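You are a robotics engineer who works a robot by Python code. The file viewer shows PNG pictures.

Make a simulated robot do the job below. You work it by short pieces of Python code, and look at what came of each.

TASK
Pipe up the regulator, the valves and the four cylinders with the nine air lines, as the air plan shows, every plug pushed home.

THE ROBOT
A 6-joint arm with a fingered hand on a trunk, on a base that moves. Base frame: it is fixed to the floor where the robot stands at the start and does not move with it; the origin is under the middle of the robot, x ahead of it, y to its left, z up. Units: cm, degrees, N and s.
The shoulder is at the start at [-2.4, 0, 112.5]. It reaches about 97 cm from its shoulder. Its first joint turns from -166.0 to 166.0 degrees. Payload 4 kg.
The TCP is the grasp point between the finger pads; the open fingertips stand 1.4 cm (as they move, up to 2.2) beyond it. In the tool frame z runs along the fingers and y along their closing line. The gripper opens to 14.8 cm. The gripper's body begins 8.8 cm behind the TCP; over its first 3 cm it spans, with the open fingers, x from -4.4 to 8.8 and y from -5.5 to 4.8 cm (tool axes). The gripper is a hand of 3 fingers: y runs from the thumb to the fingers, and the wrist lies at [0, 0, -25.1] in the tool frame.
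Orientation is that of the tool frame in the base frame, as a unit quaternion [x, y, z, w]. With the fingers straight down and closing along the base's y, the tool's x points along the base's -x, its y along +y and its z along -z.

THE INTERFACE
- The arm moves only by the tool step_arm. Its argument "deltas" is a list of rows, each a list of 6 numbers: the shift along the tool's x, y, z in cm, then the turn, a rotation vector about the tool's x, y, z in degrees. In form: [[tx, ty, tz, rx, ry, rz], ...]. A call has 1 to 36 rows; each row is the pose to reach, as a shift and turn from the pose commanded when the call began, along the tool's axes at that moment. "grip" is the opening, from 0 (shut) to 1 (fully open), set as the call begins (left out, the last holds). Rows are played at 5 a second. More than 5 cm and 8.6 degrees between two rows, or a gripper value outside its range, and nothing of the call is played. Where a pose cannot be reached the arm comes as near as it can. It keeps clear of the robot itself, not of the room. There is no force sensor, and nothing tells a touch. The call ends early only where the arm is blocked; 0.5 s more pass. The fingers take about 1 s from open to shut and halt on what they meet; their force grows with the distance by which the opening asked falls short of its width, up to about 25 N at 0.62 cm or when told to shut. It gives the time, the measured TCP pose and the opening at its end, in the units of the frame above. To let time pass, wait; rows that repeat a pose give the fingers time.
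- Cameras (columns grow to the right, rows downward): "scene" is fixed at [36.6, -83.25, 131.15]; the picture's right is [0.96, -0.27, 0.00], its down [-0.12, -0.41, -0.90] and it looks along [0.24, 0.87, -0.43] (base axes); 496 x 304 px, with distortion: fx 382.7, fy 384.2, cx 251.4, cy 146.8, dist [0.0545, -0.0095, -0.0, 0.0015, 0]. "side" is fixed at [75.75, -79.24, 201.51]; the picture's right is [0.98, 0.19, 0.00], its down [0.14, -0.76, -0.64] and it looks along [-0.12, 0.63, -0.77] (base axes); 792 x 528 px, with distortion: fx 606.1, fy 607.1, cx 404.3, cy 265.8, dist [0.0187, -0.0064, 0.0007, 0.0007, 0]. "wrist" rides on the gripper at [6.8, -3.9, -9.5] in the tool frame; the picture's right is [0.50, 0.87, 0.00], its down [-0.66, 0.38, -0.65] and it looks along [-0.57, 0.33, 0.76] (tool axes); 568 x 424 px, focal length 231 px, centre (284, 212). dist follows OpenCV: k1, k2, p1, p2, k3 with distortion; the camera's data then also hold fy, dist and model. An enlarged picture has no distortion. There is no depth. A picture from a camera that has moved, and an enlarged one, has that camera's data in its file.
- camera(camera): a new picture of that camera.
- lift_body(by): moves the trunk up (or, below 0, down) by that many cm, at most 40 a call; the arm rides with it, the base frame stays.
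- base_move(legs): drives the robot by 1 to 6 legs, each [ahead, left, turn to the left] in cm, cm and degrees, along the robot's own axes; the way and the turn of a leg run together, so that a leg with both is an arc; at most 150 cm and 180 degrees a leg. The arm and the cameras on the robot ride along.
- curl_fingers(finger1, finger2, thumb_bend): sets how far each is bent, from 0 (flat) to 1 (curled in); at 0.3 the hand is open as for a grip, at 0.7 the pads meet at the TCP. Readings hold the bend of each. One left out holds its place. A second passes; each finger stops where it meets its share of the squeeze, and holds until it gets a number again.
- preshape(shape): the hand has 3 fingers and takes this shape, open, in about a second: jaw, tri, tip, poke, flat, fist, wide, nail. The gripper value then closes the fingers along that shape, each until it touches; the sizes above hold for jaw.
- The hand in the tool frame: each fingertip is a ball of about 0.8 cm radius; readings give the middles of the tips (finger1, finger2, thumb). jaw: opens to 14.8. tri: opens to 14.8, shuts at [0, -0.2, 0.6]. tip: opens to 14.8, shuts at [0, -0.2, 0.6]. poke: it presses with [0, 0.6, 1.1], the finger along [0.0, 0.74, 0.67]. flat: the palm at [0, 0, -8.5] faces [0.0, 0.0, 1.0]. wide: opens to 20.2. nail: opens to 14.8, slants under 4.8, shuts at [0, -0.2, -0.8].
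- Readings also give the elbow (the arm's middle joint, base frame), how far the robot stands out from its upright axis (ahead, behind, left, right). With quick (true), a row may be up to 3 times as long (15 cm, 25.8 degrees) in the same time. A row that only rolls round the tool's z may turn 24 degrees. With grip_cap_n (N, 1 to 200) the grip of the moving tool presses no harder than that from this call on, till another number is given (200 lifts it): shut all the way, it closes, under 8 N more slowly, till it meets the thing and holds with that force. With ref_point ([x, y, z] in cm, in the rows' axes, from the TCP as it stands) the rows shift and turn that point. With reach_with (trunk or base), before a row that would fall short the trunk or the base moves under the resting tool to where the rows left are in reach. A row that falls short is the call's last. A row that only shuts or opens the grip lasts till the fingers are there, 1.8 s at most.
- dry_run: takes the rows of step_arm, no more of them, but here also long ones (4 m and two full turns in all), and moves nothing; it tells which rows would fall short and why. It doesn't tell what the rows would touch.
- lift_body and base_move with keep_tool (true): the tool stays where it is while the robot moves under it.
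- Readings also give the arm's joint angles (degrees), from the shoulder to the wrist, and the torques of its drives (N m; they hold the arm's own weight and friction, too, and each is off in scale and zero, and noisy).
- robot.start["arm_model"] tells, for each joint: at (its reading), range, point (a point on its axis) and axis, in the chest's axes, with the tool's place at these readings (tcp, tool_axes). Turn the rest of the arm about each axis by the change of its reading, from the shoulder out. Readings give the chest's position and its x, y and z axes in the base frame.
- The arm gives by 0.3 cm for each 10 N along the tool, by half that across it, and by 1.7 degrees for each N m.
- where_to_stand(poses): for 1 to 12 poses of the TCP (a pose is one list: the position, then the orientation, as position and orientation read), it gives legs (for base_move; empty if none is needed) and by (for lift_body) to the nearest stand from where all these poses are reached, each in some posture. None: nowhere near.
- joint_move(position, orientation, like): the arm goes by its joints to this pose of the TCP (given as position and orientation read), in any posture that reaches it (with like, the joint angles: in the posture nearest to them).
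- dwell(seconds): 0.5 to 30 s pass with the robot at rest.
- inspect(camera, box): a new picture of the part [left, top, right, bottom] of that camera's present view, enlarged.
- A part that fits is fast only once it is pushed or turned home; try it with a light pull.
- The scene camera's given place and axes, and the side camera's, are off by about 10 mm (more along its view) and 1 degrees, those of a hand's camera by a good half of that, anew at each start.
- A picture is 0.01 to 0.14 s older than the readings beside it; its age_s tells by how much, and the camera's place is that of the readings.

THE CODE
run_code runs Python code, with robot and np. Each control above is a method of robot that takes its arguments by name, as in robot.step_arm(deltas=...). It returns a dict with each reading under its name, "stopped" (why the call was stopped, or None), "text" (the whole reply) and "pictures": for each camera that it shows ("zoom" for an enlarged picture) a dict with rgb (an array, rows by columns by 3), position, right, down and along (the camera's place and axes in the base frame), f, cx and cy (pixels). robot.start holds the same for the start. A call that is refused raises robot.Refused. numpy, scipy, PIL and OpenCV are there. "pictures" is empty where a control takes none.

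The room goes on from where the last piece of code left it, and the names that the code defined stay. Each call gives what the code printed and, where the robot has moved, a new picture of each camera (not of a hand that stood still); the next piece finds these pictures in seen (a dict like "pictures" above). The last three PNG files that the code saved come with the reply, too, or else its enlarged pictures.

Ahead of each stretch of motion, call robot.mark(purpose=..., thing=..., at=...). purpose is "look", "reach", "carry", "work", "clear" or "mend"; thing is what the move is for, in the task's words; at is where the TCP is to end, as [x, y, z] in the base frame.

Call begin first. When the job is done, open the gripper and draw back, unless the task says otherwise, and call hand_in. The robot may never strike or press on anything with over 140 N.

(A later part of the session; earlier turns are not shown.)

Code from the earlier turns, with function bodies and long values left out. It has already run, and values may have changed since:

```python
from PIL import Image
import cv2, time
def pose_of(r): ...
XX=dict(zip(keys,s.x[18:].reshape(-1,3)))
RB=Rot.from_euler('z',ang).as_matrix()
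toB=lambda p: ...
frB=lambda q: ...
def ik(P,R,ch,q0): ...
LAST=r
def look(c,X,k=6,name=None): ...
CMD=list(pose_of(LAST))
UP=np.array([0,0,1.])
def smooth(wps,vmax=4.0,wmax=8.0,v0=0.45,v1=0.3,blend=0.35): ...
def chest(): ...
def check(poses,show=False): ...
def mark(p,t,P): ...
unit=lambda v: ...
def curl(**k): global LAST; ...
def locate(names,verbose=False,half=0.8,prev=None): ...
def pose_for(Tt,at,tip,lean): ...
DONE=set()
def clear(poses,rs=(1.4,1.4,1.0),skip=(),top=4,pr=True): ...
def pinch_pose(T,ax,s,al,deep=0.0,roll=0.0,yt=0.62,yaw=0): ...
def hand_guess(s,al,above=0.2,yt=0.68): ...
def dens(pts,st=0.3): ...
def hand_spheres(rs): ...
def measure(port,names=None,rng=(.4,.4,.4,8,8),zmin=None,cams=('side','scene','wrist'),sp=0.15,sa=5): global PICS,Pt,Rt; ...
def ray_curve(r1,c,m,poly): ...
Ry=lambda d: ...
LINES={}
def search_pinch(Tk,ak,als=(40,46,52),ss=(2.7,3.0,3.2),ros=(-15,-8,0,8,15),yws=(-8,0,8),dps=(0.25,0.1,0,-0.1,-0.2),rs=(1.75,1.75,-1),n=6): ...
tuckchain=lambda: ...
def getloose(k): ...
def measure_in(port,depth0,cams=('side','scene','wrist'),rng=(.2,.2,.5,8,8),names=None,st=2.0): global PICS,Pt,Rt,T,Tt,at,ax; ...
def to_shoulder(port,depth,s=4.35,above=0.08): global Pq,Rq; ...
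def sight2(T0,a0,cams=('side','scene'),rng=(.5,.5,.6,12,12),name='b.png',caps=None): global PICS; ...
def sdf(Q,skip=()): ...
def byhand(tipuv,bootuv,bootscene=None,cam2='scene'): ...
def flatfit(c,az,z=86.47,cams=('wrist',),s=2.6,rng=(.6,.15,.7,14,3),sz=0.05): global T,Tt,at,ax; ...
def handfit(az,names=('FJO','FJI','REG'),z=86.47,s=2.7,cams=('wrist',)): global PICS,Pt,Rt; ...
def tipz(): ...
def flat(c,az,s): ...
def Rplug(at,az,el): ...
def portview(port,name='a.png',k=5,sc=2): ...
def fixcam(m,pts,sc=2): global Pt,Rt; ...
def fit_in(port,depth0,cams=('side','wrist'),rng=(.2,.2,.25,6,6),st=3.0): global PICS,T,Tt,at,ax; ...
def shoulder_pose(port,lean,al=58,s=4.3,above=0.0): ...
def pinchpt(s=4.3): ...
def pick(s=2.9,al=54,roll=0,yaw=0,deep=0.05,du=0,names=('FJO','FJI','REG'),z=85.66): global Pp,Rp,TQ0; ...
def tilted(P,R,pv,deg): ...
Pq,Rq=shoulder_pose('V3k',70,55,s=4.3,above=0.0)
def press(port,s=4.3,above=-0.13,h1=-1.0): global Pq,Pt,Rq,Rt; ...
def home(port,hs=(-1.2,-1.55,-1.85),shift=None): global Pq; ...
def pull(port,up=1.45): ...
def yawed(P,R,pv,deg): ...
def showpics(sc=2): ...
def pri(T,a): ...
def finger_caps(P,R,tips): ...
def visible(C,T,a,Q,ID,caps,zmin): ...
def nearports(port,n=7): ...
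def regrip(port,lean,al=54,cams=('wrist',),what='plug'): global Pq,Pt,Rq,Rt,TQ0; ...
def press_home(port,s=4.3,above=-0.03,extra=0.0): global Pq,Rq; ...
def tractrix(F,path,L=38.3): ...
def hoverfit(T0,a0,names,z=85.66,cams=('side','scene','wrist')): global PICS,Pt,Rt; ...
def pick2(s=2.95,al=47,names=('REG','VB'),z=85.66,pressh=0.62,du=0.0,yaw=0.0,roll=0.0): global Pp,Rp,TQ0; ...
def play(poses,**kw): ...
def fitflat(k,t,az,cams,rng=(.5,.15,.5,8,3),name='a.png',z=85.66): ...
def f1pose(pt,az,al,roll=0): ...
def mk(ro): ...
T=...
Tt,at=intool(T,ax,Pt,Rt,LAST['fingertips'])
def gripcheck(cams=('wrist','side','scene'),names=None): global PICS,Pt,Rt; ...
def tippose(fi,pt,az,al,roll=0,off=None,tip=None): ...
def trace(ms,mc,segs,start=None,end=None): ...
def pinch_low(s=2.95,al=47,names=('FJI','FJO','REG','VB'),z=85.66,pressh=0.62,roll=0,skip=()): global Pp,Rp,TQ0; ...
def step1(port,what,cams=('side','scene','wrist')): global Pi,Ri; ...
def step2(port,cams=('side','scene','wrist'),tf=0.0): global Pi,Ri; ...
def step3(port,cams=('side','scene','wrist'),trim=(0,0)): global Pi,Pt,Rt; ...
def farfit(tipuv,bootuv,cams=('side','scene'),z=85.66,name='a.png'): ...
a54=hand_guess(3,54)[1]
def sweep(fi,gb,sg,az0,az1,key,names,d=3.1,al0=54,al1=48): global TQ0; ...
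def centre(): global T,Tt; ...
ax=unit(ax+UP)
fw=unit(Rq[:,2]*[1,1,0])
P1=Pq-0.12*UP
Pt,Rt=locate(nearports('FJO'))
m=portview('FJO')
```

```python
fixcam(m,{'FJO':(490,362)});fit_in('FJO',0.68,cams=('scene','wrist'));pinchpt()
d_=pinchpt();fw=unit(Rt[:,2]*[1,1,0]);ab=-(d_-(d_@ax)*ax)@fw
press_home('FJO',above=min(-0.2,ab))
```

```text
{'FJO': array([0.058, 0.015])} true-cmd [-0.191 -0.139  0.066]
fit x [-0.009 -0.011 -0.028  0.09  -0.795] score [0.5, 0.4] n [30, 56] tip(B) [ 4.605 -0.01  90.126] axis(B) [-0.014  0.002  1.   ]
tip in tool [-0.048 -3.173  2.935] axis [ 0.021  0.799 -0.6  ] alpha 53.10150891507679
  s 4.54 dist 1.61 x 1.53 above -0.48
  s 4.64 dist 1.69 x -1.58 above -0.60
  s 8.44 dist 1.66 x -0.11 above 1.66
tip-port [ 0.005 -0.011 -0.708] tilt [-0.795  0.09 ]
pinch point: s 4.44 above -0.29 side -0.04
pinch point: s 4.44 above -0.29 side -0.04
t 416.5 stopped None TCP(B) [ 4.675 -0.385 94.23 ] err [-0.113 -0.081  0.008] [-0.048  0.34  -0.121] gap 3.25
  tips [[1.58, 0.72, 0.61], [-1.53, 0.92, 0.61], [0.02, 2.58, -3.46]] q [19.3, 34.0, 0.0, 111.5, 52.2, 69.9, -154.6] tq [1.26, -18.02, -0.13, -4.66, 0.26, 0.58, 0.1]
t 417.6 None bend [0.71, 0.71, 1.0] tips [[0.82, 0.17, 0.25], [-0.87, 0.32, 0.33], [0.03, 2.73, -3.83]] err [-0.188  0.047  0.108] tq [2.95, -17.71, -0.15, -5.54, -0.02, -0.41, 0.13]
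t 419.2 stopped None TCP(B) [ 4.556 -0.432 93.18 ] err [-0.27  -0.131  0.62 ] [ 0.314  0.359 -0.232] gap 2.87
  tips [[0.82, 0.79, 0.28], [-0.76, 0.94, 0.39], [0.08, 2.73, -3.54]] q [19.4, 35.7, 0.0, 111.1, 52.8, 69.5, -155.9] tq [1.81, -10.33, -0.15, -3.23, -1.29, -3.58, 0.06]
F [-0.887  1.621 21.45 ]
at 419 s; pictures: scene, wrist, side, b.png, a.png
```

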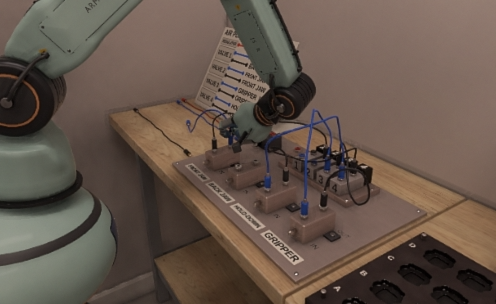

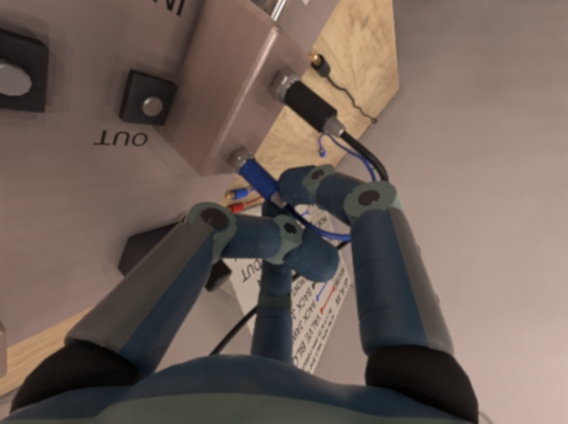

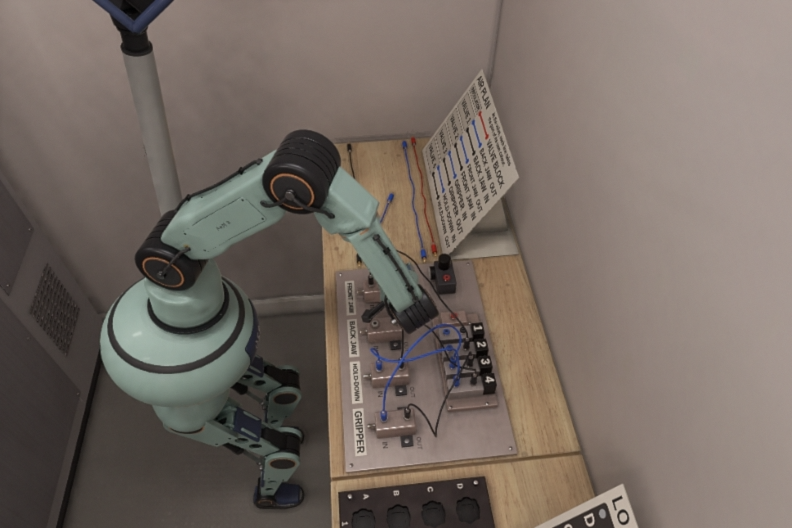

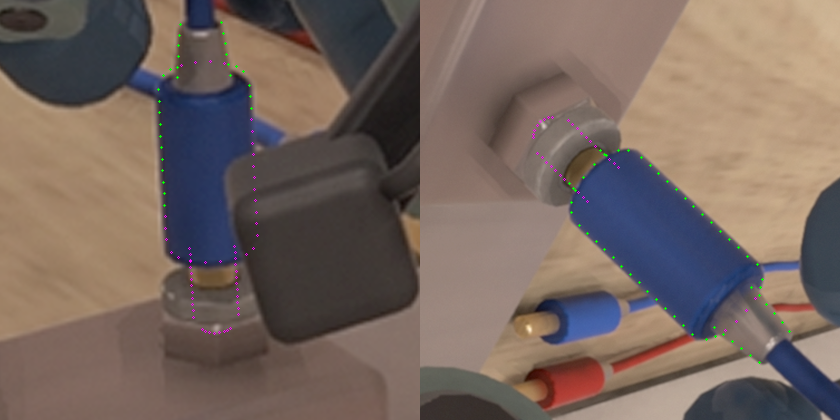

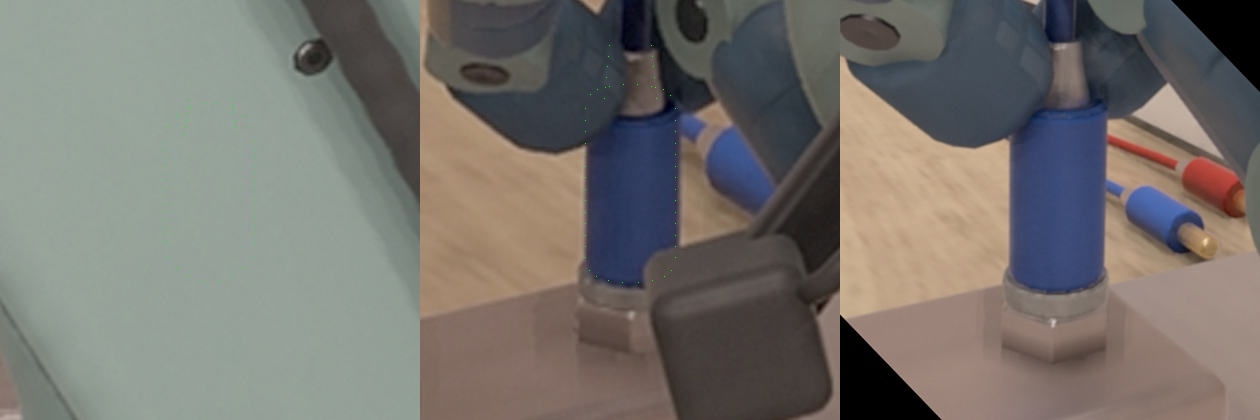

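```python
mark('work','first plug of the blue line: light pull',CMD[0]+1.5*UP)
pull('FJO',1.5)
X=frB([6.5,32,85.7]);PICS={c:look(c,X,6) for c in ('side','scene')}
Image.fromarray(PICS['side']['rgb']).save('a.png');Image.fromarray(cv2.resize(PICS['scene']['rgb'],None,fx=2,fy=2,interpolation=cv2.INTER_CUBIC)).save('c.png')
```

```text
t 420.3 stopped None TCP(B) [ 4.616  0.073 93.93 ] err [-0.179  0.126 -0.13 ] [-0.035  0.493 -0.171] gap 3.05
  tips [[0.89, 0.08, 0.22], [-0.77, 0.11, 0.37], [0.08, 2.73, -3.54]] q [18.9, 34.2, 0.0, 111.7, 52.6, 69.5, -154.8] tq [2.19, -19.43, 0.03, -5.98, 0.54, 0.9, 0.08]
F [-0.987  2.705 -3.612]
at 420 s; pictures: scene, wrist, side, b.png, a.png, c.png
```

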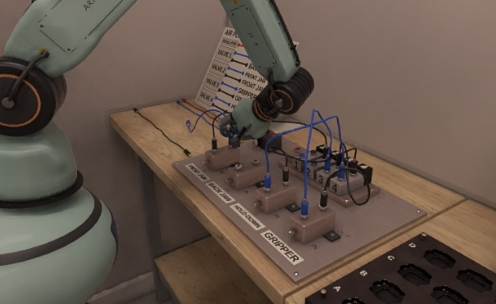

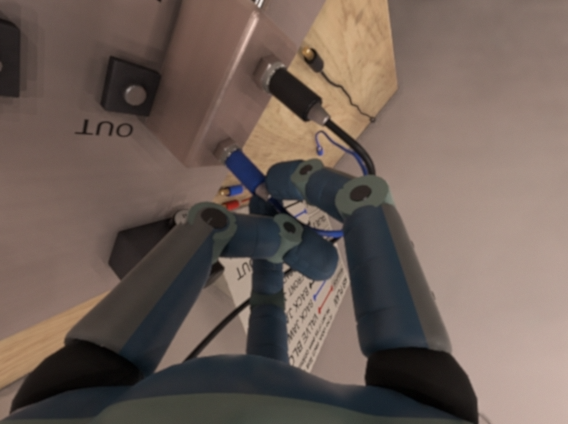

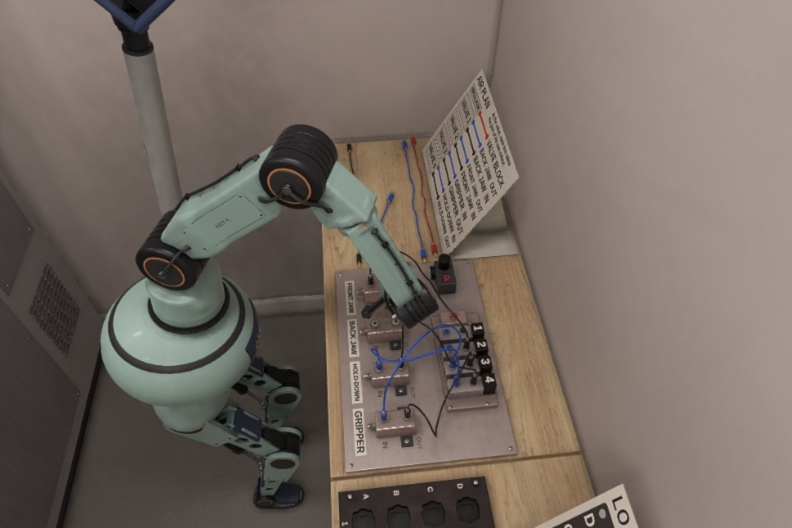

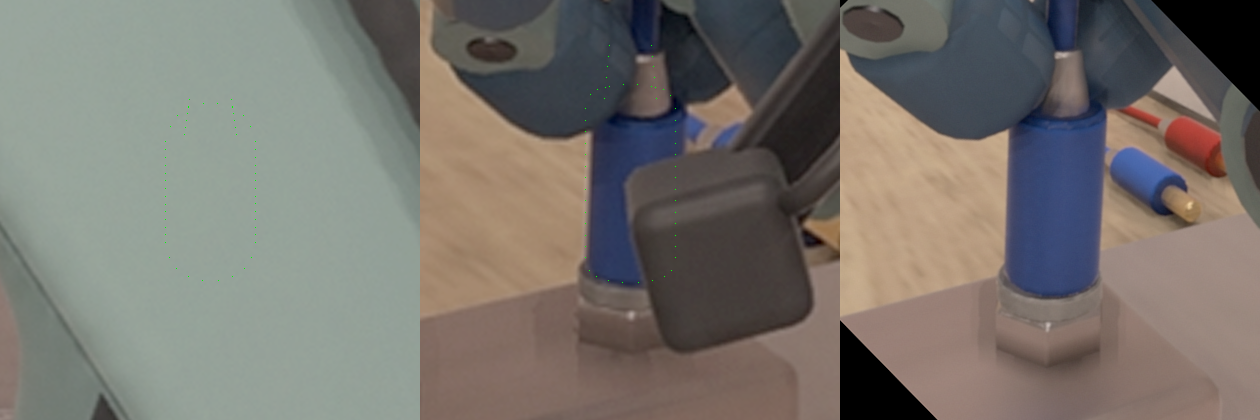

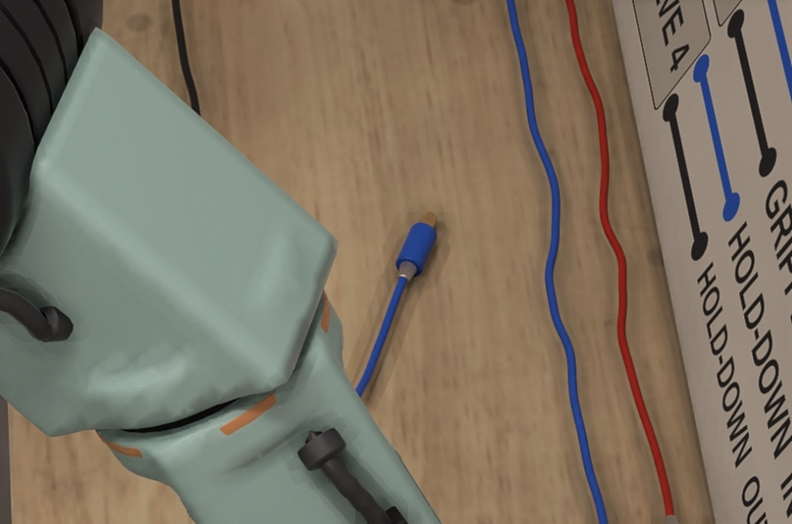

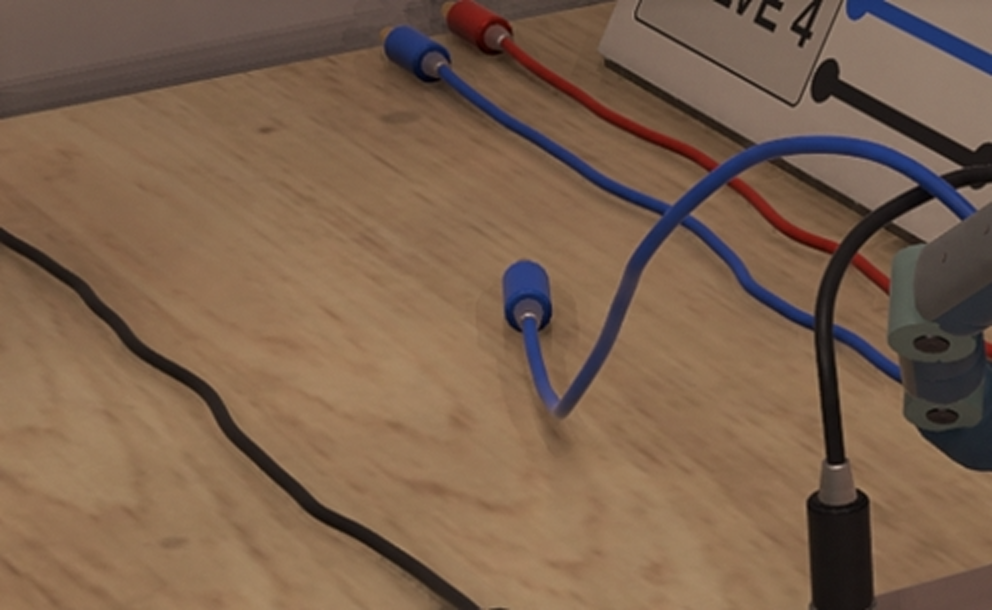

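```python
DONE.add('FJO');Pt,Rt=pose_of(LAST)
Tf,af=farfit((432,214),(404,278));b=af@RB;azf=np.degrees(np.arctan2(b[1],b[0]));print(azf)
for al in (42,47,52,58,64,70):
    P_,R_=pinch_pose(Tf,unit(af*[1,1,0]),2.9,al);o=[]
    for h,el in ((0,0),(3,0),(6,10),(9,25)):
        R2=Rplug(hand_guess(3,al)[1],azf,el);q,e=ik(P_+h*UP,R2,chest(),np.array([-30,35,0,110,80,30,50.]));o.append(q[4:].round().tolist())
    print(al,o,end=' ');clear([(P_,R_)],(1.8,1.8,-1),top=2,skip=('table',))
for lean in (115,125,135,145,155):
    P_,R_=pose_for(*hand_guess(2.9,50,.25),XX['V2b']-0.6*UP,lean);q,e=ik(P_,R_,chest(),np.array([-10,30,0,110,-90,45,150.]));print(lean,q.round(),end=' ');clear([(P_,R_)],(1.9,1.9,-1),top=4,skip=('portV2b',))
```

```text
[ 8.511 34.851 85.66 ] [ 6.835 30.832 85.66 ] -112.63534383365547
fit x [-0.021  0.001  0.156  0.24  -0.521] score [0.37, 0.47] n [74, 60] tip(B) [ 8.492 34.739 85.672] axis(B) [-0.389 -0.921 -0.009]
-112.87548448508122
42 [[131.0, 35.0, 12.0], [127.0, 33.0, 16.0], [99.0, 18.0, 48.0], [20.0, 23.0, 130.0]] clear: wrist-25-linek3 6.85 @0 | f1m-sign 8.15 @0
47 [[126.0, 28.0, 18.0], [121.0, 26.0, 24.0], [74.0, 15.0, 74.0], [10.0, 29.0, 141.0]] clear: f1m-sign 8.16 @0 | wrist-25-linek3 8.65 @0
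52 [[117.0, 21.0, 29.0], [109.0, 19.0, 38.0], [45.0, 16.0, 104.0], [3.0, 36.0, 148.0]] clear: f1m-sign 8.17 @0 | wrist-25-linek3 10.57 @0
58 [[95.0, 14.0, 52.0], [81.0, 14.0, 66.0], [21.0, 21.0, 129.0], [-2.0, 44.0, 153.0]] clear: f1m-sign 8.17 @0 | f1p-looseb4 12.81 @0
64 [[54.0, 12.0, 94.0], [43.0, 15.0, 105.0], [8.0, 28.0, 143.0], [-6.0, 53.0, 157.0]] clear: cam-sign 8.09 @0 | f1m-loosered 13.12 @0
70 [[22.0, 17.0, 128.0], [18.0, 20.0, 132.0], [0.0, 37.0, 151.0], [-8.0, 61.0, 159.0]] clear: cam-sign 7.66 @0 | f1m-loosered 13.42 @0
115 [ -5.  31.   0. 117. -89.  47. 148.] clear: wrist-12-linek3 -0.96 @0 | f2dT-linek1 0.42 @0 | f1d-plugV2k 0.75 @0 | f1dT-portV2k 2.08 @0
125 [  -3.   29.    0.  123. -104.   42.  154.] clear: f1p-linek3 -0.54 @0 | f2dT-linek1 0.35 @0 | f1d-plugV2k 1.05 @0 | f2dT-plugV3b 2.14 @0
135 [   0.   27.    0.  129. -122.   40.  161.] clear: f1p-linek3 -1.12 @0 | thp-linek1 0.26 @0 | f1dT-plugV2k 1.32 @0 | f2dT-plugV3b 1.87 @0
145 [   4.   26.    0.  133. -141.   38.  169.] clear: f1p-linek3 -0.36 @0 | thp-linek1 -0.15 @0 | f2d-plugV3b 1.57 @0 | f1dT-plugV2k 1.60 @0
155 [  10.   25.    0.  135. -162.   38.  177.] clear: thp-linek1 -0.54 @0 | f1p-linek3 0.28 @0 | f2d-plugV3b 1.26 @0 | f2d-lineb1 1.45 @0
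at 420 s; pictures: a.png
```

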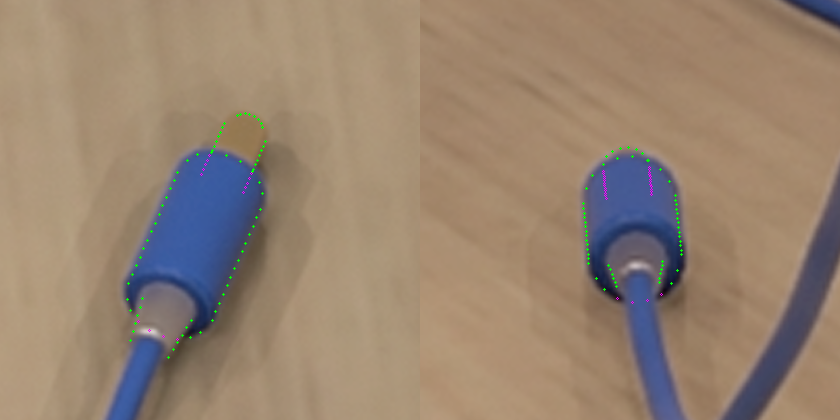

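```python
LINES['b3']=dens([[4.6,0,94],[4.4,0.8,97.5],[3.8,4,100],[3,9,98],[2.7,15,92],[4,23,86.5],[6.7,30.5,85.6]])
Pg,Rg=pinch_pose(Tf,unit(af*[1,1,0]),2.9,47);Pg=Pg-RB@[-0.2,-0.3,-0.1]
P0,R0=CMD[0].copy(),CMD[1].copy()
wps=[(P0-2.5*R0[:,2],R0),(frB([4.8,-3.5,102]),Rplug(a54,88,68)),(frB([5.5,6,106]),Rplug(a54,30,44)),(frB([6.5,21,101]),Rplug(a54,-45,16)),(Pg+RB@[0,-1,6.5],Rplug(a54,-88,-7)),(Pg+2.2*UP,Rg)]
ps=smooth(wps,vmax=4,wmax=7.5);assert check(ps,True);o_=clear(ps[1:],(1.8,1.8,-1),top=4)
```

```text
rows 34 ik err 0.00 min [ -29.    2.    0.   94.    0.   26. -154.] max [ 21.  35.   0. 122. 122.  71.  61.] end [-29.  35.   0. 117. 122.  26.  23.]
[[  21.   33.    0.  110.   51.   71. -154.]
 [  20.   27.    0.  113.   48.   68. -148.]
 [  19.   20.    0.  115.   45.   63. -141.]
 [  17.   14.    0.  117.   41.   59. -132.]
 [  14.   11.    0.  119.   39.   55. -122.]
 [  11.    8.    0.  120.   38.   51. -111.]
 [   8.    6.    0.  121.   35.   47.  -99.]
 [   4.    4.    0.  122.   30.   44.  -86.]
 [   0.    3.    0.  122.   24.   42.  -71.]
 [  -4.    2.    0.  121.   17.   41.  -54.]
 [  -8.    2.    0.  119.   10.   42.  -38.]
 [ -12.    3.    0.  117.    3.   44.  -23.]
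 [ -15.    5.    0.  115.    0.   47.  -11.]
 [ -17.    7.    0.  112.    1.   49.   -3.]
 [ -18.    9.    0.  110.    1.   52.    5.]
 [ -19.   12.    0.  108.    2.   54.   13.]
 [ -20.   14.    0.  105.    4.   56.   20.]
 [ -20.   16.    0.  103.    6.   58.   27.]
 [ -21.   18.    0.  101.    8.   59.   33.]
 [ -21.   20.    0.   99.   10.   61.   40.]
 [ -22.   22.    0.   97.   12.   62.   46.]
 [ -22.   24.    0.   95.   15.   62.   52.]
 [ -22.   25.    0.   94.   18.   62.   58.]
 [ -22.   27.    0.   95.   24.   59.   60.]
 [ -22.   28.    0.   97.   30.   55.   61.]
 [ -21.   29.    0.   99.   37.   51.   61.]
 [ -22.   30.    0.  101.   45.   47.   60.]
 [ -22.   31.    0.  103.   54.   44.   57.]
 [ -23.   33.    0.  106.   65.   40.   53.]
 [ -24.   34.    0.  109.   77.   36.   48.]
 [ -25.   34.    0.  112.   90.   31.   41.]
 [ -27.   34.    0.  115.  104.   28.   34.]
 [ -28.   35.    0.  117.  115.   26.   27.]
 [ -29.   35.    0.  117.  122.   26.   23.]]
clear: f2d-linek3 0.92 @0 | f1dT-lineb3 1.49 @0 | f1dT-table 1.86 @32 | f1dT-plugFJO 2.43 @0
at 420 s; pictures: none, as the robot has not moved
```

```python
mark('clear','first plug of the blue line',wps[1][0])
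curl(finger1=0.652,finger2=0.652)
mark('reach','second plug of the blue line',Pg)
play(ps)
hoverfit(Tf,af,['REG','VB','S1'])
```

```text
t 421.4 None bend [0.65, 0.65, 0.98] tips [[1.52, 0.86, 0.57], [-1.56, 0.94, 0.58], [0.08, 2.84, -3.41]] err [-0.182 -0.02  -0.06 ] tq [0.75, -18.25, -0.25, -4.43, 0.23, 0.69, 0.09]
t 428.7 stopped None TCP(B) [ 7.344 32.358 88.75 ] err [-0.26  -0.1   -0.025] [-0.128  0.376  0.066] gap 3.24
  tips [[1.52, 0.86, 0.57], [-1.46, 0.95, 0.53], [0.02, 2.66, -3.53]] q [-29.2, 34.8, 0.0, 117.7, 121.1, 26.0, 24.0] tq [-0.89, -19.38, -0.17, -5.44, 0.11, 0.53, 0.13]
seen []
true-cmd [-0.365 -0.191 -0.019] [0.073 0.359 0.044]
fit x [-0.042 -0.     0.121  1.176 -0.247] score [0.18, 0.48, 0.19] n [9, 58, 38] tip(B) [ 8.507 34.602 85.665] axis(B) [-0.408 -0.913 -0.004]
tip in tool [0.282 0.169 4.063] axis [-0.021  0.735 -0.678] alpha 47.339230028821895
  s 2.85 dist 2.47 x 1.30 above 2.10
  s 3.01 dist 2.66 x -1.68 above 2.07
  s 6.98 dist 3.90 x -0.11 above 3.89
az -114.05137624320689
[87.74 87.72]
at 429 s; pictures: scene, wrist, side, b.png
```

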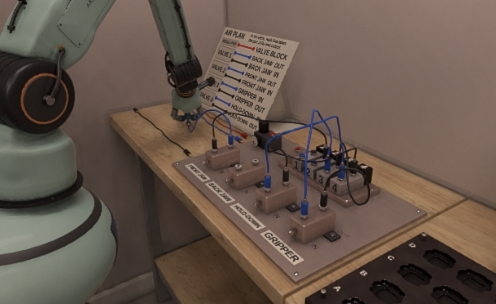

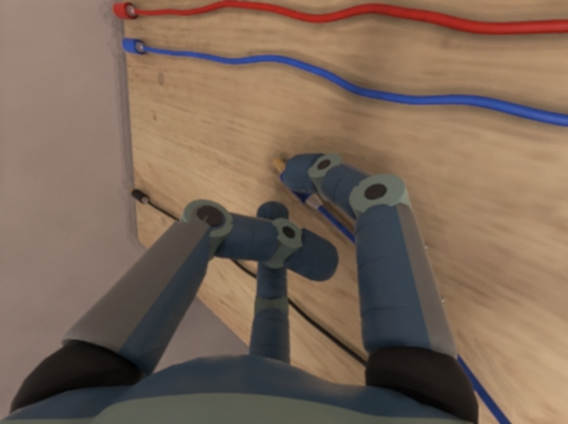

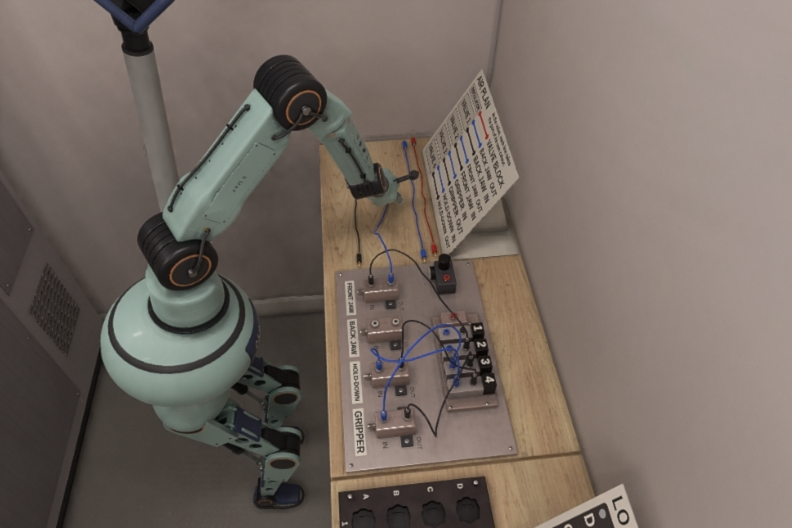

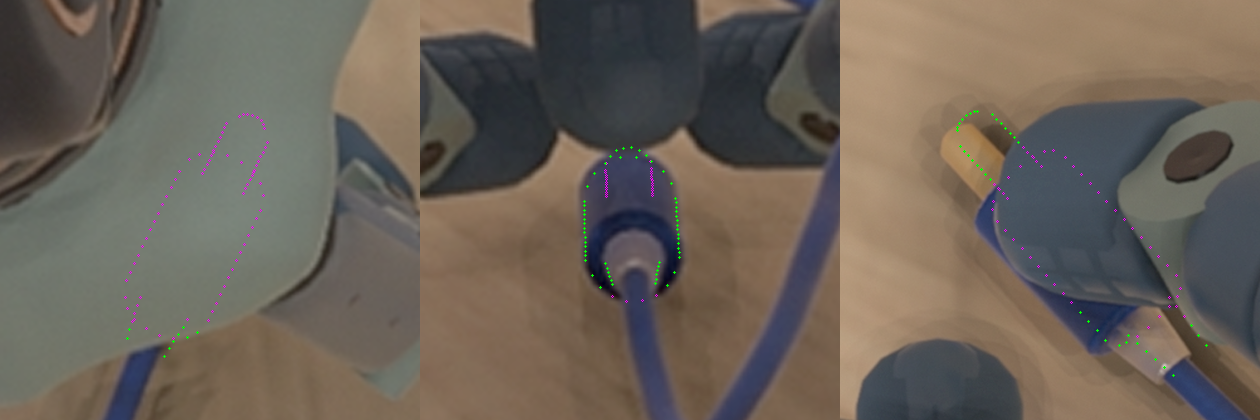

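```python
T1=T.copy();flatfit(T+2.6*ax,-113,z=85.66,cams=('wrist',),rng=(.6,.15,.5,6,3));Tw=T.copy();print((Tw-T1)@RB)
T=0.6*Tw+0.4*T1;ax=af.copy()
Image.open('b.png').save('a.png')
pick2(s=2.9,al=47,names=('REG','VB'),z=85.66,pressh=0.62)
```

```text
fit x [ 0.275  0.001 -0.094  0.611 -0.144] score [0.35] n [49] tip(B) [ 8.258 34.81  85.664] axis(B) [-0.401 -0.916 -0.003]
tip in tool [-0.028  0.101  4.13 ] axis [-0.014  0.734 -0.679] alpha 47.226134071773885
  s 2.95 dist 2.63 x 1.59 above 2.10
  s 3.09 dist 2.49 x -1.39 above 2.06
  s 7.08 dist 3.89 x 0.14 above 3.88
az -113.61096555178189
[-0.249  0.208 -0.   ]
t 430.2 stopped None TCP(B) [ 7.332 32.456 86.87 ] err [-0.31   0.099  0.581] [0.337 0.163 0.171] gap 3.16
  tips [[1.53, 0.79, 0.47], [-1.37, 0.83, 0.61], [0.02, 2.66, -3.53]] q [-28.9, 37.8, 0.0, 117.0, 125.0, 27.7, 19.4] tq [0.64, -10.93, -0.38, -0.96, -0.22, -2.06, 0.08]
F [ 0.111  1.607 14.226] [85.98 85.86]
t 431.1 None bend [0.69, 0.69, 1.0] tips [[1.26, 0.3, 0.46], [-1.09, 0.25, 0.43], [0.02, 2.66, -3.53]] err [-0.196 -0.009  0.131] tq [-0.88, -18.1, 0.03, -4.4, 0.02, 0.16, 0.01]
F [0.792 0.52  1.763] [85.87 85.94]
seen []
true-cmd [-0.384 -0.091 -0.033] [0.081 0.336 0.115]
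fit x [-0.074  0.006  0.028  0.044 -0.117] score [0.34] n [58] tip(B) [ 8.458 34.928 85.669] axis(B) [-0.389 -0.921 -0.002]
tip in tool [ 0.081 -1.738  2.418] axis [-0.003  0.733 -0.68 ] alpha 47.17444187635377
  s 2.82 dist 1.19 x 1.19 above 0.05
  s 2.81 dist 1.17 x -1.16 above 0.11
  s 7.27 dist 1.37 x -0.04 above 1.37
az -112.91926562020113
at 431 s; pictures: scene, wrist, side, a.png, b.png
```

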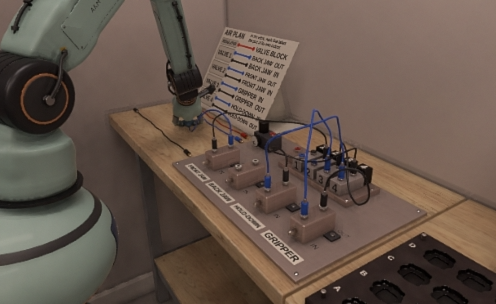

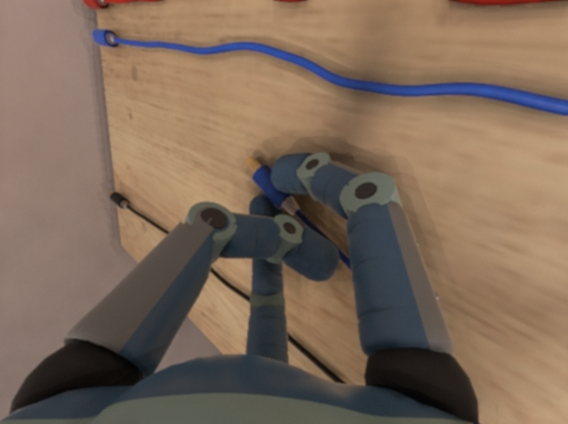

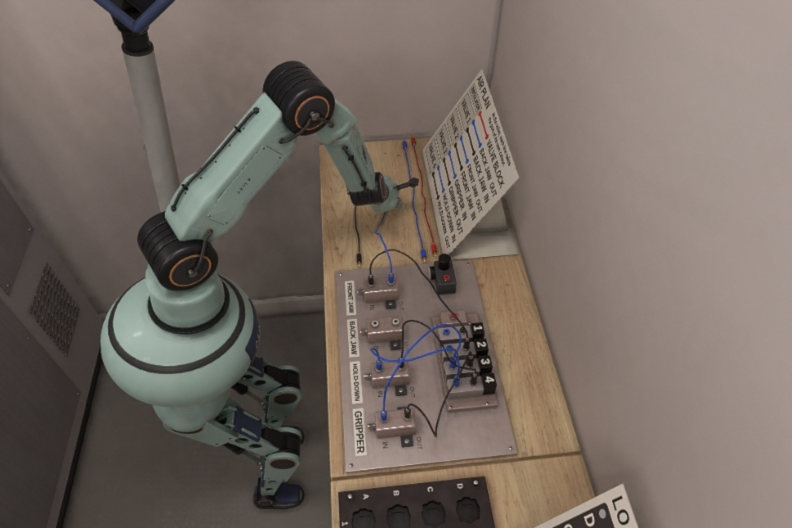

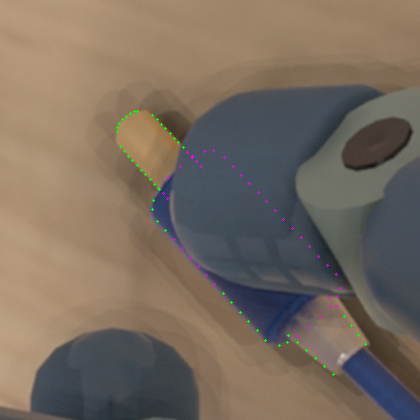

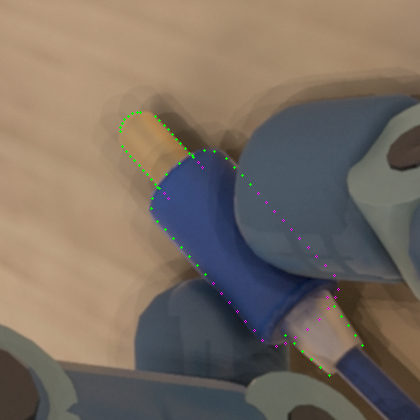

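```python
LINES.pop('b3',None)
Ph,Rh=pose_for(Tt,at,XX['V2b']+1.3*UP,140)
P0=CMD[0].copy()
wps=[(P0+RB@[-0.2,-0.3,2],Rplug(at,-108,0)),(frB([3,29,93]),Rplug(at,-84,12)),(frB([-4,19,100]),Rplug(at,-68,36)),(frB([-8,4,105.5]),Rplug(at,-52,54)),(frB([-3.5,-9.5,106]),Rplug(at,-42,62)),(frB([5.5,-14.8,103]),Rplug(at,-40,75)),(frB([11.8,-17.6,98.5]),Rplug(at,-40,86)),(Ph+RB@[-0.6,0.3,0.7],Rh),(Ph,Rh)]
ps=smooth(wps,vmax=3,wmax=6.5);print(check(ps,True));o_=clear(ps[3:],(1.4,1.4,-1),top=6)
A=XX['FJO']+3.2*UP
print([round(float(np.linalg.norm(p+r@(Tt+4.4*at)-A)),1) for p,r in ps])
L=np.vstack(list(LINES.values()))
print([round(float(min(np.linalg.norm(L-toB(p+r@(Tt+s*at)),axis=1).min() for s in (0,1,2,3,4,6))),1) for p,r in ps])
```

```text
rows 30 ik err 0.00 min [ -33.  -15.    0.  113. -125.   21.   24.] max [  3.  37.   0. 139. 117.  48. 157.] end [   3.   22.    0.  129. -125.   32.  157.]
[[ -28.   37.    0.  116.  117.   28.   24.]
 [ -27.   35.    0.  116.  102.   27.   34.]
 [ -27.   32.    0.  115.   87.   27.   44.]
 [ -27.   30.    0.  114.   72.   28.   54.]
 [ -27.   29.    0.  113.   58.   31.   62.]
 [ -28.   26.    0.  113.   47.   33.   70.]
 [ -28.   22.    0.  115.   35.   33.   78.]
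 [ -30.   18.    0.  117.   25.   35.   85.]
 [ -31.   14.    0.  119.   15.   38.   91.]
 [ -33.   10.    0.  121.    6.   41.   97.]
 [ -33.    7.    0.  123.    1.   42.   98.]
 [ -32.    3.    0.  126.   -4.   44.   98.]
 [ -31.   -0.    0.  129.   -8.   45.   97.]
 [ -30.   -4.    0.  131.  -12.   46.   96.]
 [ -29.   -8.    0.  134.  -16.   47.   95.]
 [ -28.  -12.    0.  137.  -20.   48.   92.]
 [ -23.  -13.    0.  138.  -21.   46.   87.]
 [ -17.  -14.    0.  139.  -23.   44.   80.]
 [ -12.  -14.    0.  139.  -23.   41.   74.]
 [  -6.  -15.    0.  139.  -24.   38.   67.]
 [  -1.  -13.    0.  139.  -25.   34.   63.]
 [  -0.  -10.    0.  138.  -33.   30.   68.]
 [   1.   -6.    0.  137.  -42.   26.   76.]
 [   2.   -2.    0.  136.  -55.   22.   87.]
 [   3.    2.    0.  135.  -74.   21.  105.]
 [   3.    7.    0.  134.  -94.   22.  125.]
 [   3.   13.    0.  133. -110.   26.  141.]
 [   3.   17.    0.  132. -119.   29.  151.]
 [   3.   21.    0.  130. -124.   32.  156.]
 [   3.   22.    0.  129. -125.   32.  157.]]
True
clear: cam-linek3 -1.55 @26 | f1dT-plugV2k 1.62 @26 | f2d-plugV3b 1.89 @26 | f2m-lineb1 1.98 @24 | f2dT-linek1 2.11 @26 | f1dT-portV2b 3.56 @26
[31.6, 30.7, 29.7, 28.8, 27.9, 26.6, 24.6, 23.0, 21.6, 20.6, 19.2, 17.9, 17.1, 16.7, 16.7, 17.1, 16.4, 16.2, 16.4, 17.2, 17.8, 17.5, 17.6, 18.2, 18.7, 19.3, 20.3, 21.0, 21.7, 22.1]
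[28.9, 27.6, 26.4, 25.2, 24.1, 22.4, 20.2, 18.1, 16.4, 15.1, 13.5, 12.1, 11.3, 11.1, 11.2, 11.2, 10.1, 9.8, 10.3, 11.6, 12.8, 10.0, 7.2, 4.9, 3.4, 4.1, 3.7, 2.6, 1.7, 1.8]
at 431 s; pictures: none, as the robot has not moved
```

```python
wps=[(P0+RB@[-0.2,-0.3,2],Rplug(at,-108,0)),(frB([3,29,93]),Rplug(at,-84,12)),(frB([-4,19,100]),Rplug(at,-68,36)),(frB([-8,4,105.5]),Rplug(at,-55,54)),(frB([-3.5,-10,106]),Rplug(at,-50,64)),(frB([4.5,-15,103]),Rplug(at,-50,76))]
ps=smooth(wps,vmax=3,wmax=6.5);assert check(ps);o_=clear(ps[3:],(1.4,1.4,-1),top=4);assert o_[0][1][0]>1
mark('carry','second plug of the blue line to valve 2, blue port',Ph)
play(ps);gripcheck()
```

```text
rows 25 ik err 0.00 min [-33. -14.   0. 113. -62.  27.  24.] max [ -1.  37.   0. 139. 117.  48. 104.] end [ -1.   0.   0. 135. -62.  29. 104.]
clear: f2dT-table 4.55 @0 | f2dT-linek1 5.55 @21 | f1d-linek3 7.67 @21 | f1dT-lineb1 8.00 @21
t 436.6 stopped None TCP(B) [  4.252 -14.886 102.93 ] err [-0.248  0.114 -0.07 ] [ 0.081  0.328 -0.099] gap 3.24
  tips [[1.22, 0.44, 0.52], [-1.18, 0.23, 0.5], [0.02, 2.66, -3.53]] q [-0.5, 0.1, 0.0, 135.1, -61.0, 29.0, 102.9] tq [0.31, -10.5, -0.15, -6.52, -0.38, -0.11, 0.18]
seen ['BJI', 'BJO', 'V1b']
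pnp 3 maxerr 0.29 bad []
true-cmd [-0.041 -0.055 -0.153] [ 0.103  0.322 -0.01 ]
fit x [-0.07   0.165 -0.057 -5.841 -2.755] score [0.42, 0.31, 0.56] n [57, 31, 51] tip(B) [  4.625 -14.835  99.799] axis(B) [ 0.113 -0.287  0.951]
tip in tool [ 0.285 -1.706  2.525] axis [-0.104  0.761 -0.64 ] alpha 50.21511367386067
  s 2.82 dist 1.24 x 1.23 above 0.15
  s 2.92 dist 1.21 x -1.16 above 0.30
  s 7.23 dist 1.89 x 0.48 above 1.82
moved in hand [0.205 0.033 0.107] 6.431577233832734  tip-port [ 4.625 18.757  8.964] tilt [  6.46  -16.435]
at 437 s; pictures: scene, wrist, side, b.png
```

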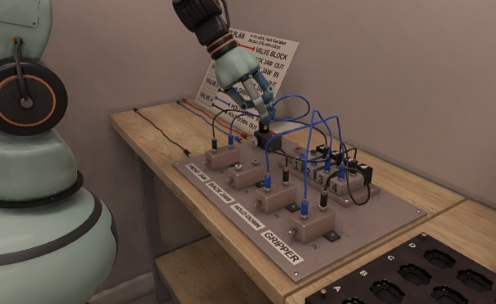

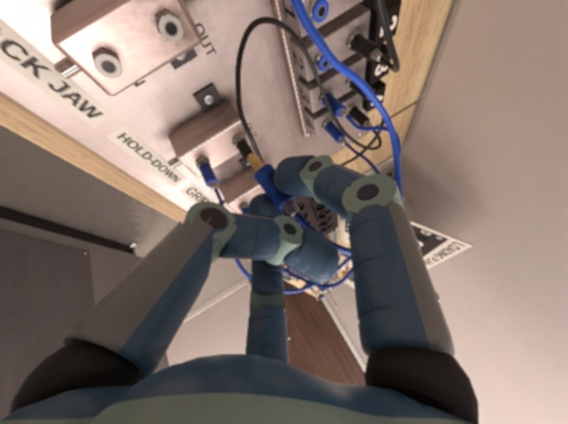

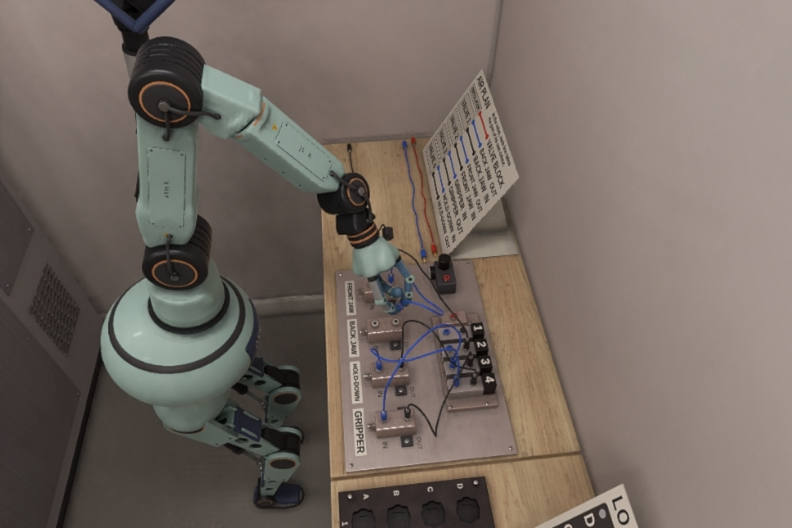

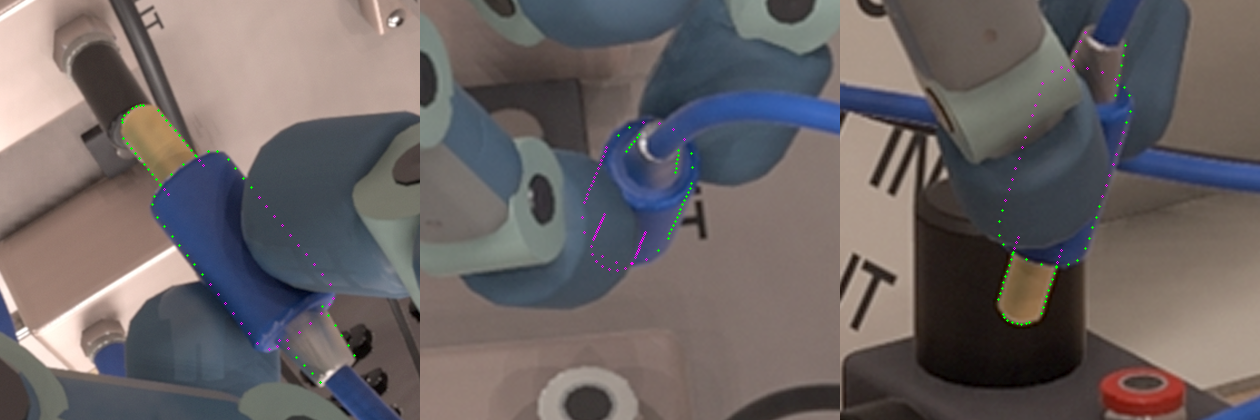

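```python
ms=look('side',frB([9,-12,99]),4.2,'a.png');mc=look('scene',frB([9,-12,99]),3.6);Image.fromarray(cv2.resize((255*(mc['rgb']/255.)**0.75).astype('u1'),None,fx=2,fy=2,interpolation=cv2.INTER_CUBIC)).save('b.png')
print(Tt,at)
```

```text
[ 0.285 -1.706  2.525] [-0.104  0.761 -0.64 ]
at 437 s; pictures: a.png, b.png
```

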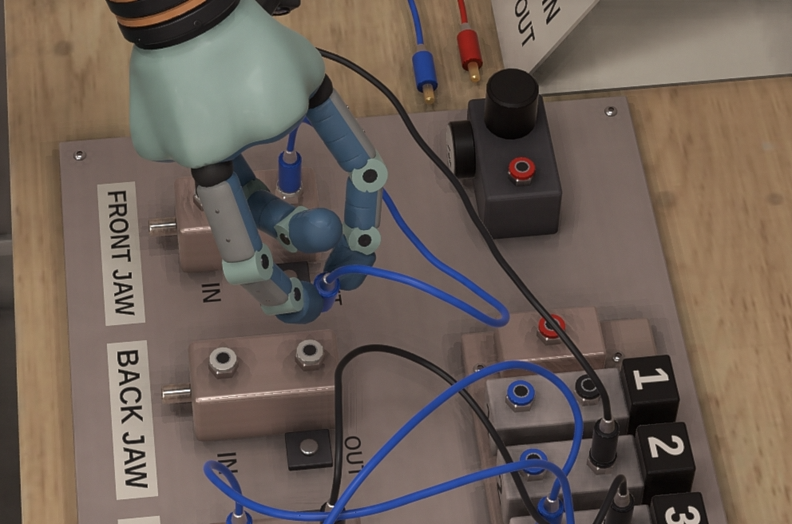

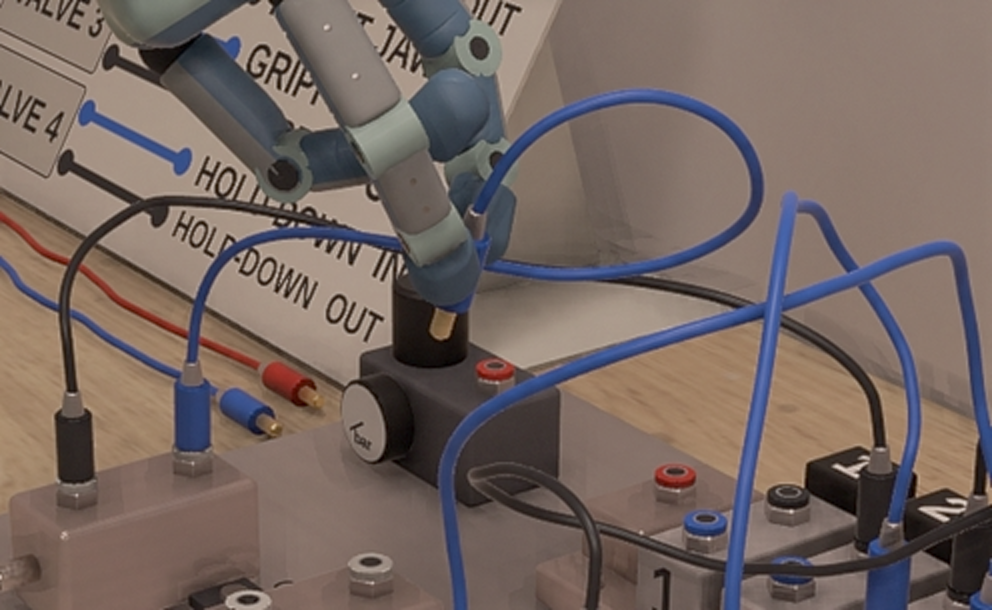

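```python
Ph,Rh=pose_for(Tt,at,XX['V2b']+1.4*UP,138)
wps=[(frB([8.5,-17.3,100.5]),Rplug(at,-46,82)),(frB([12,-18.3,97.8]),Rplug(at,-43,87)),(Ph+RB@[-0.6,0.1,0.7],Rh),(Ph,Rh)]
ps=smooth(wps,vmax=2.2,wmax=4);assert check(ps);o_=clear(ps,(1.4,1.4,-1),top=5)
P_,R_=pose_for(Tt,at,XX['V2b']-0.6*UP,138);print(check(ps+[(P_,R_)]))
assert min(x[1][0] for x in o_ if not x[0].startswith('line'))>0.8
play(ps);TQ0=list(LAST['joint torques'])
measure('V2b',sp=.35,sa=10,rng=(.7,.7,.5,14,14));portview('V2b')
```

```text
rows 10 ik err 0.00 min [  -0.    1.    0.  130. -125.   28.  106.] max [  2.  23.   0. 136. -66.  37. 152.] end [   2.   23.    0.  130. -125.   37.  152.]
clear: f1m-linek3 -0.93 @7 | f1dT-plugV2k 1.87 @9 | f2m-lineb1 1.88 @7 | thp-linek1 2.01 @9 | f2d-plugV3b 2.21 @9
rows 11 ik err 0.00 min [  -0.    1.    0.  130. -128.   28.  106.] max [  2.  26.   0. 136. -66.  39. 156.] end [   2.   26.    0.  130. -128.   39.  156.]
True
t 439.0 stopped None TCP(B) [ 14.555 -18.572  95.17 ] err [-0.091  0.104 -0.108] [0.061 0.201 0.31 ] gap 3.17
  tips [[1.22, 0.44, 0.52], [-1.08, 0.3, 0.4], [0.02, 2.66, -3.53]] q [1.6, 23.2, 0.0, 130.4, -124.9, 37.1, 152.1] tq [0.72, -16.34, -0.17, -4.9, -0.31, 0.68, 0.13]
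seen ['V2b', 'V1b', 'V1k']
pnp 3 maxerr 0.15 bad []
true-cmd [-0.015  0.012 -0.076] [0.03  0.099 0.284]
fit x [-0.013  0.011  0.014  0.218 -0.15 ] score [0.3, 0.37, 0.37] n [48, 45, 57] tip(B) [ 15.297 -19.197  92.27 ] axis(B) [-0.001  0.003  1.   ]
tip in tool [ 0.278 -1.681  2.533] axis [-0.102  0.759 -0.643] alpha 49.95819465101463
  s 2.81 dist 1.25 x 1.23 above 0.16
  s 3.01 dist 1.11 x -1.05 above 0.34
  s 7.22 dist 1.88 x 0.48 above 1.81
moved in hand [-0.007  0.024  0.008] 0.2645777907097115  tip-port [-0.003 -0.001  1.337] tilt [-0.051  0.188]
at 439 s; pictures: scene, wrist, side, b.png, a.png
```

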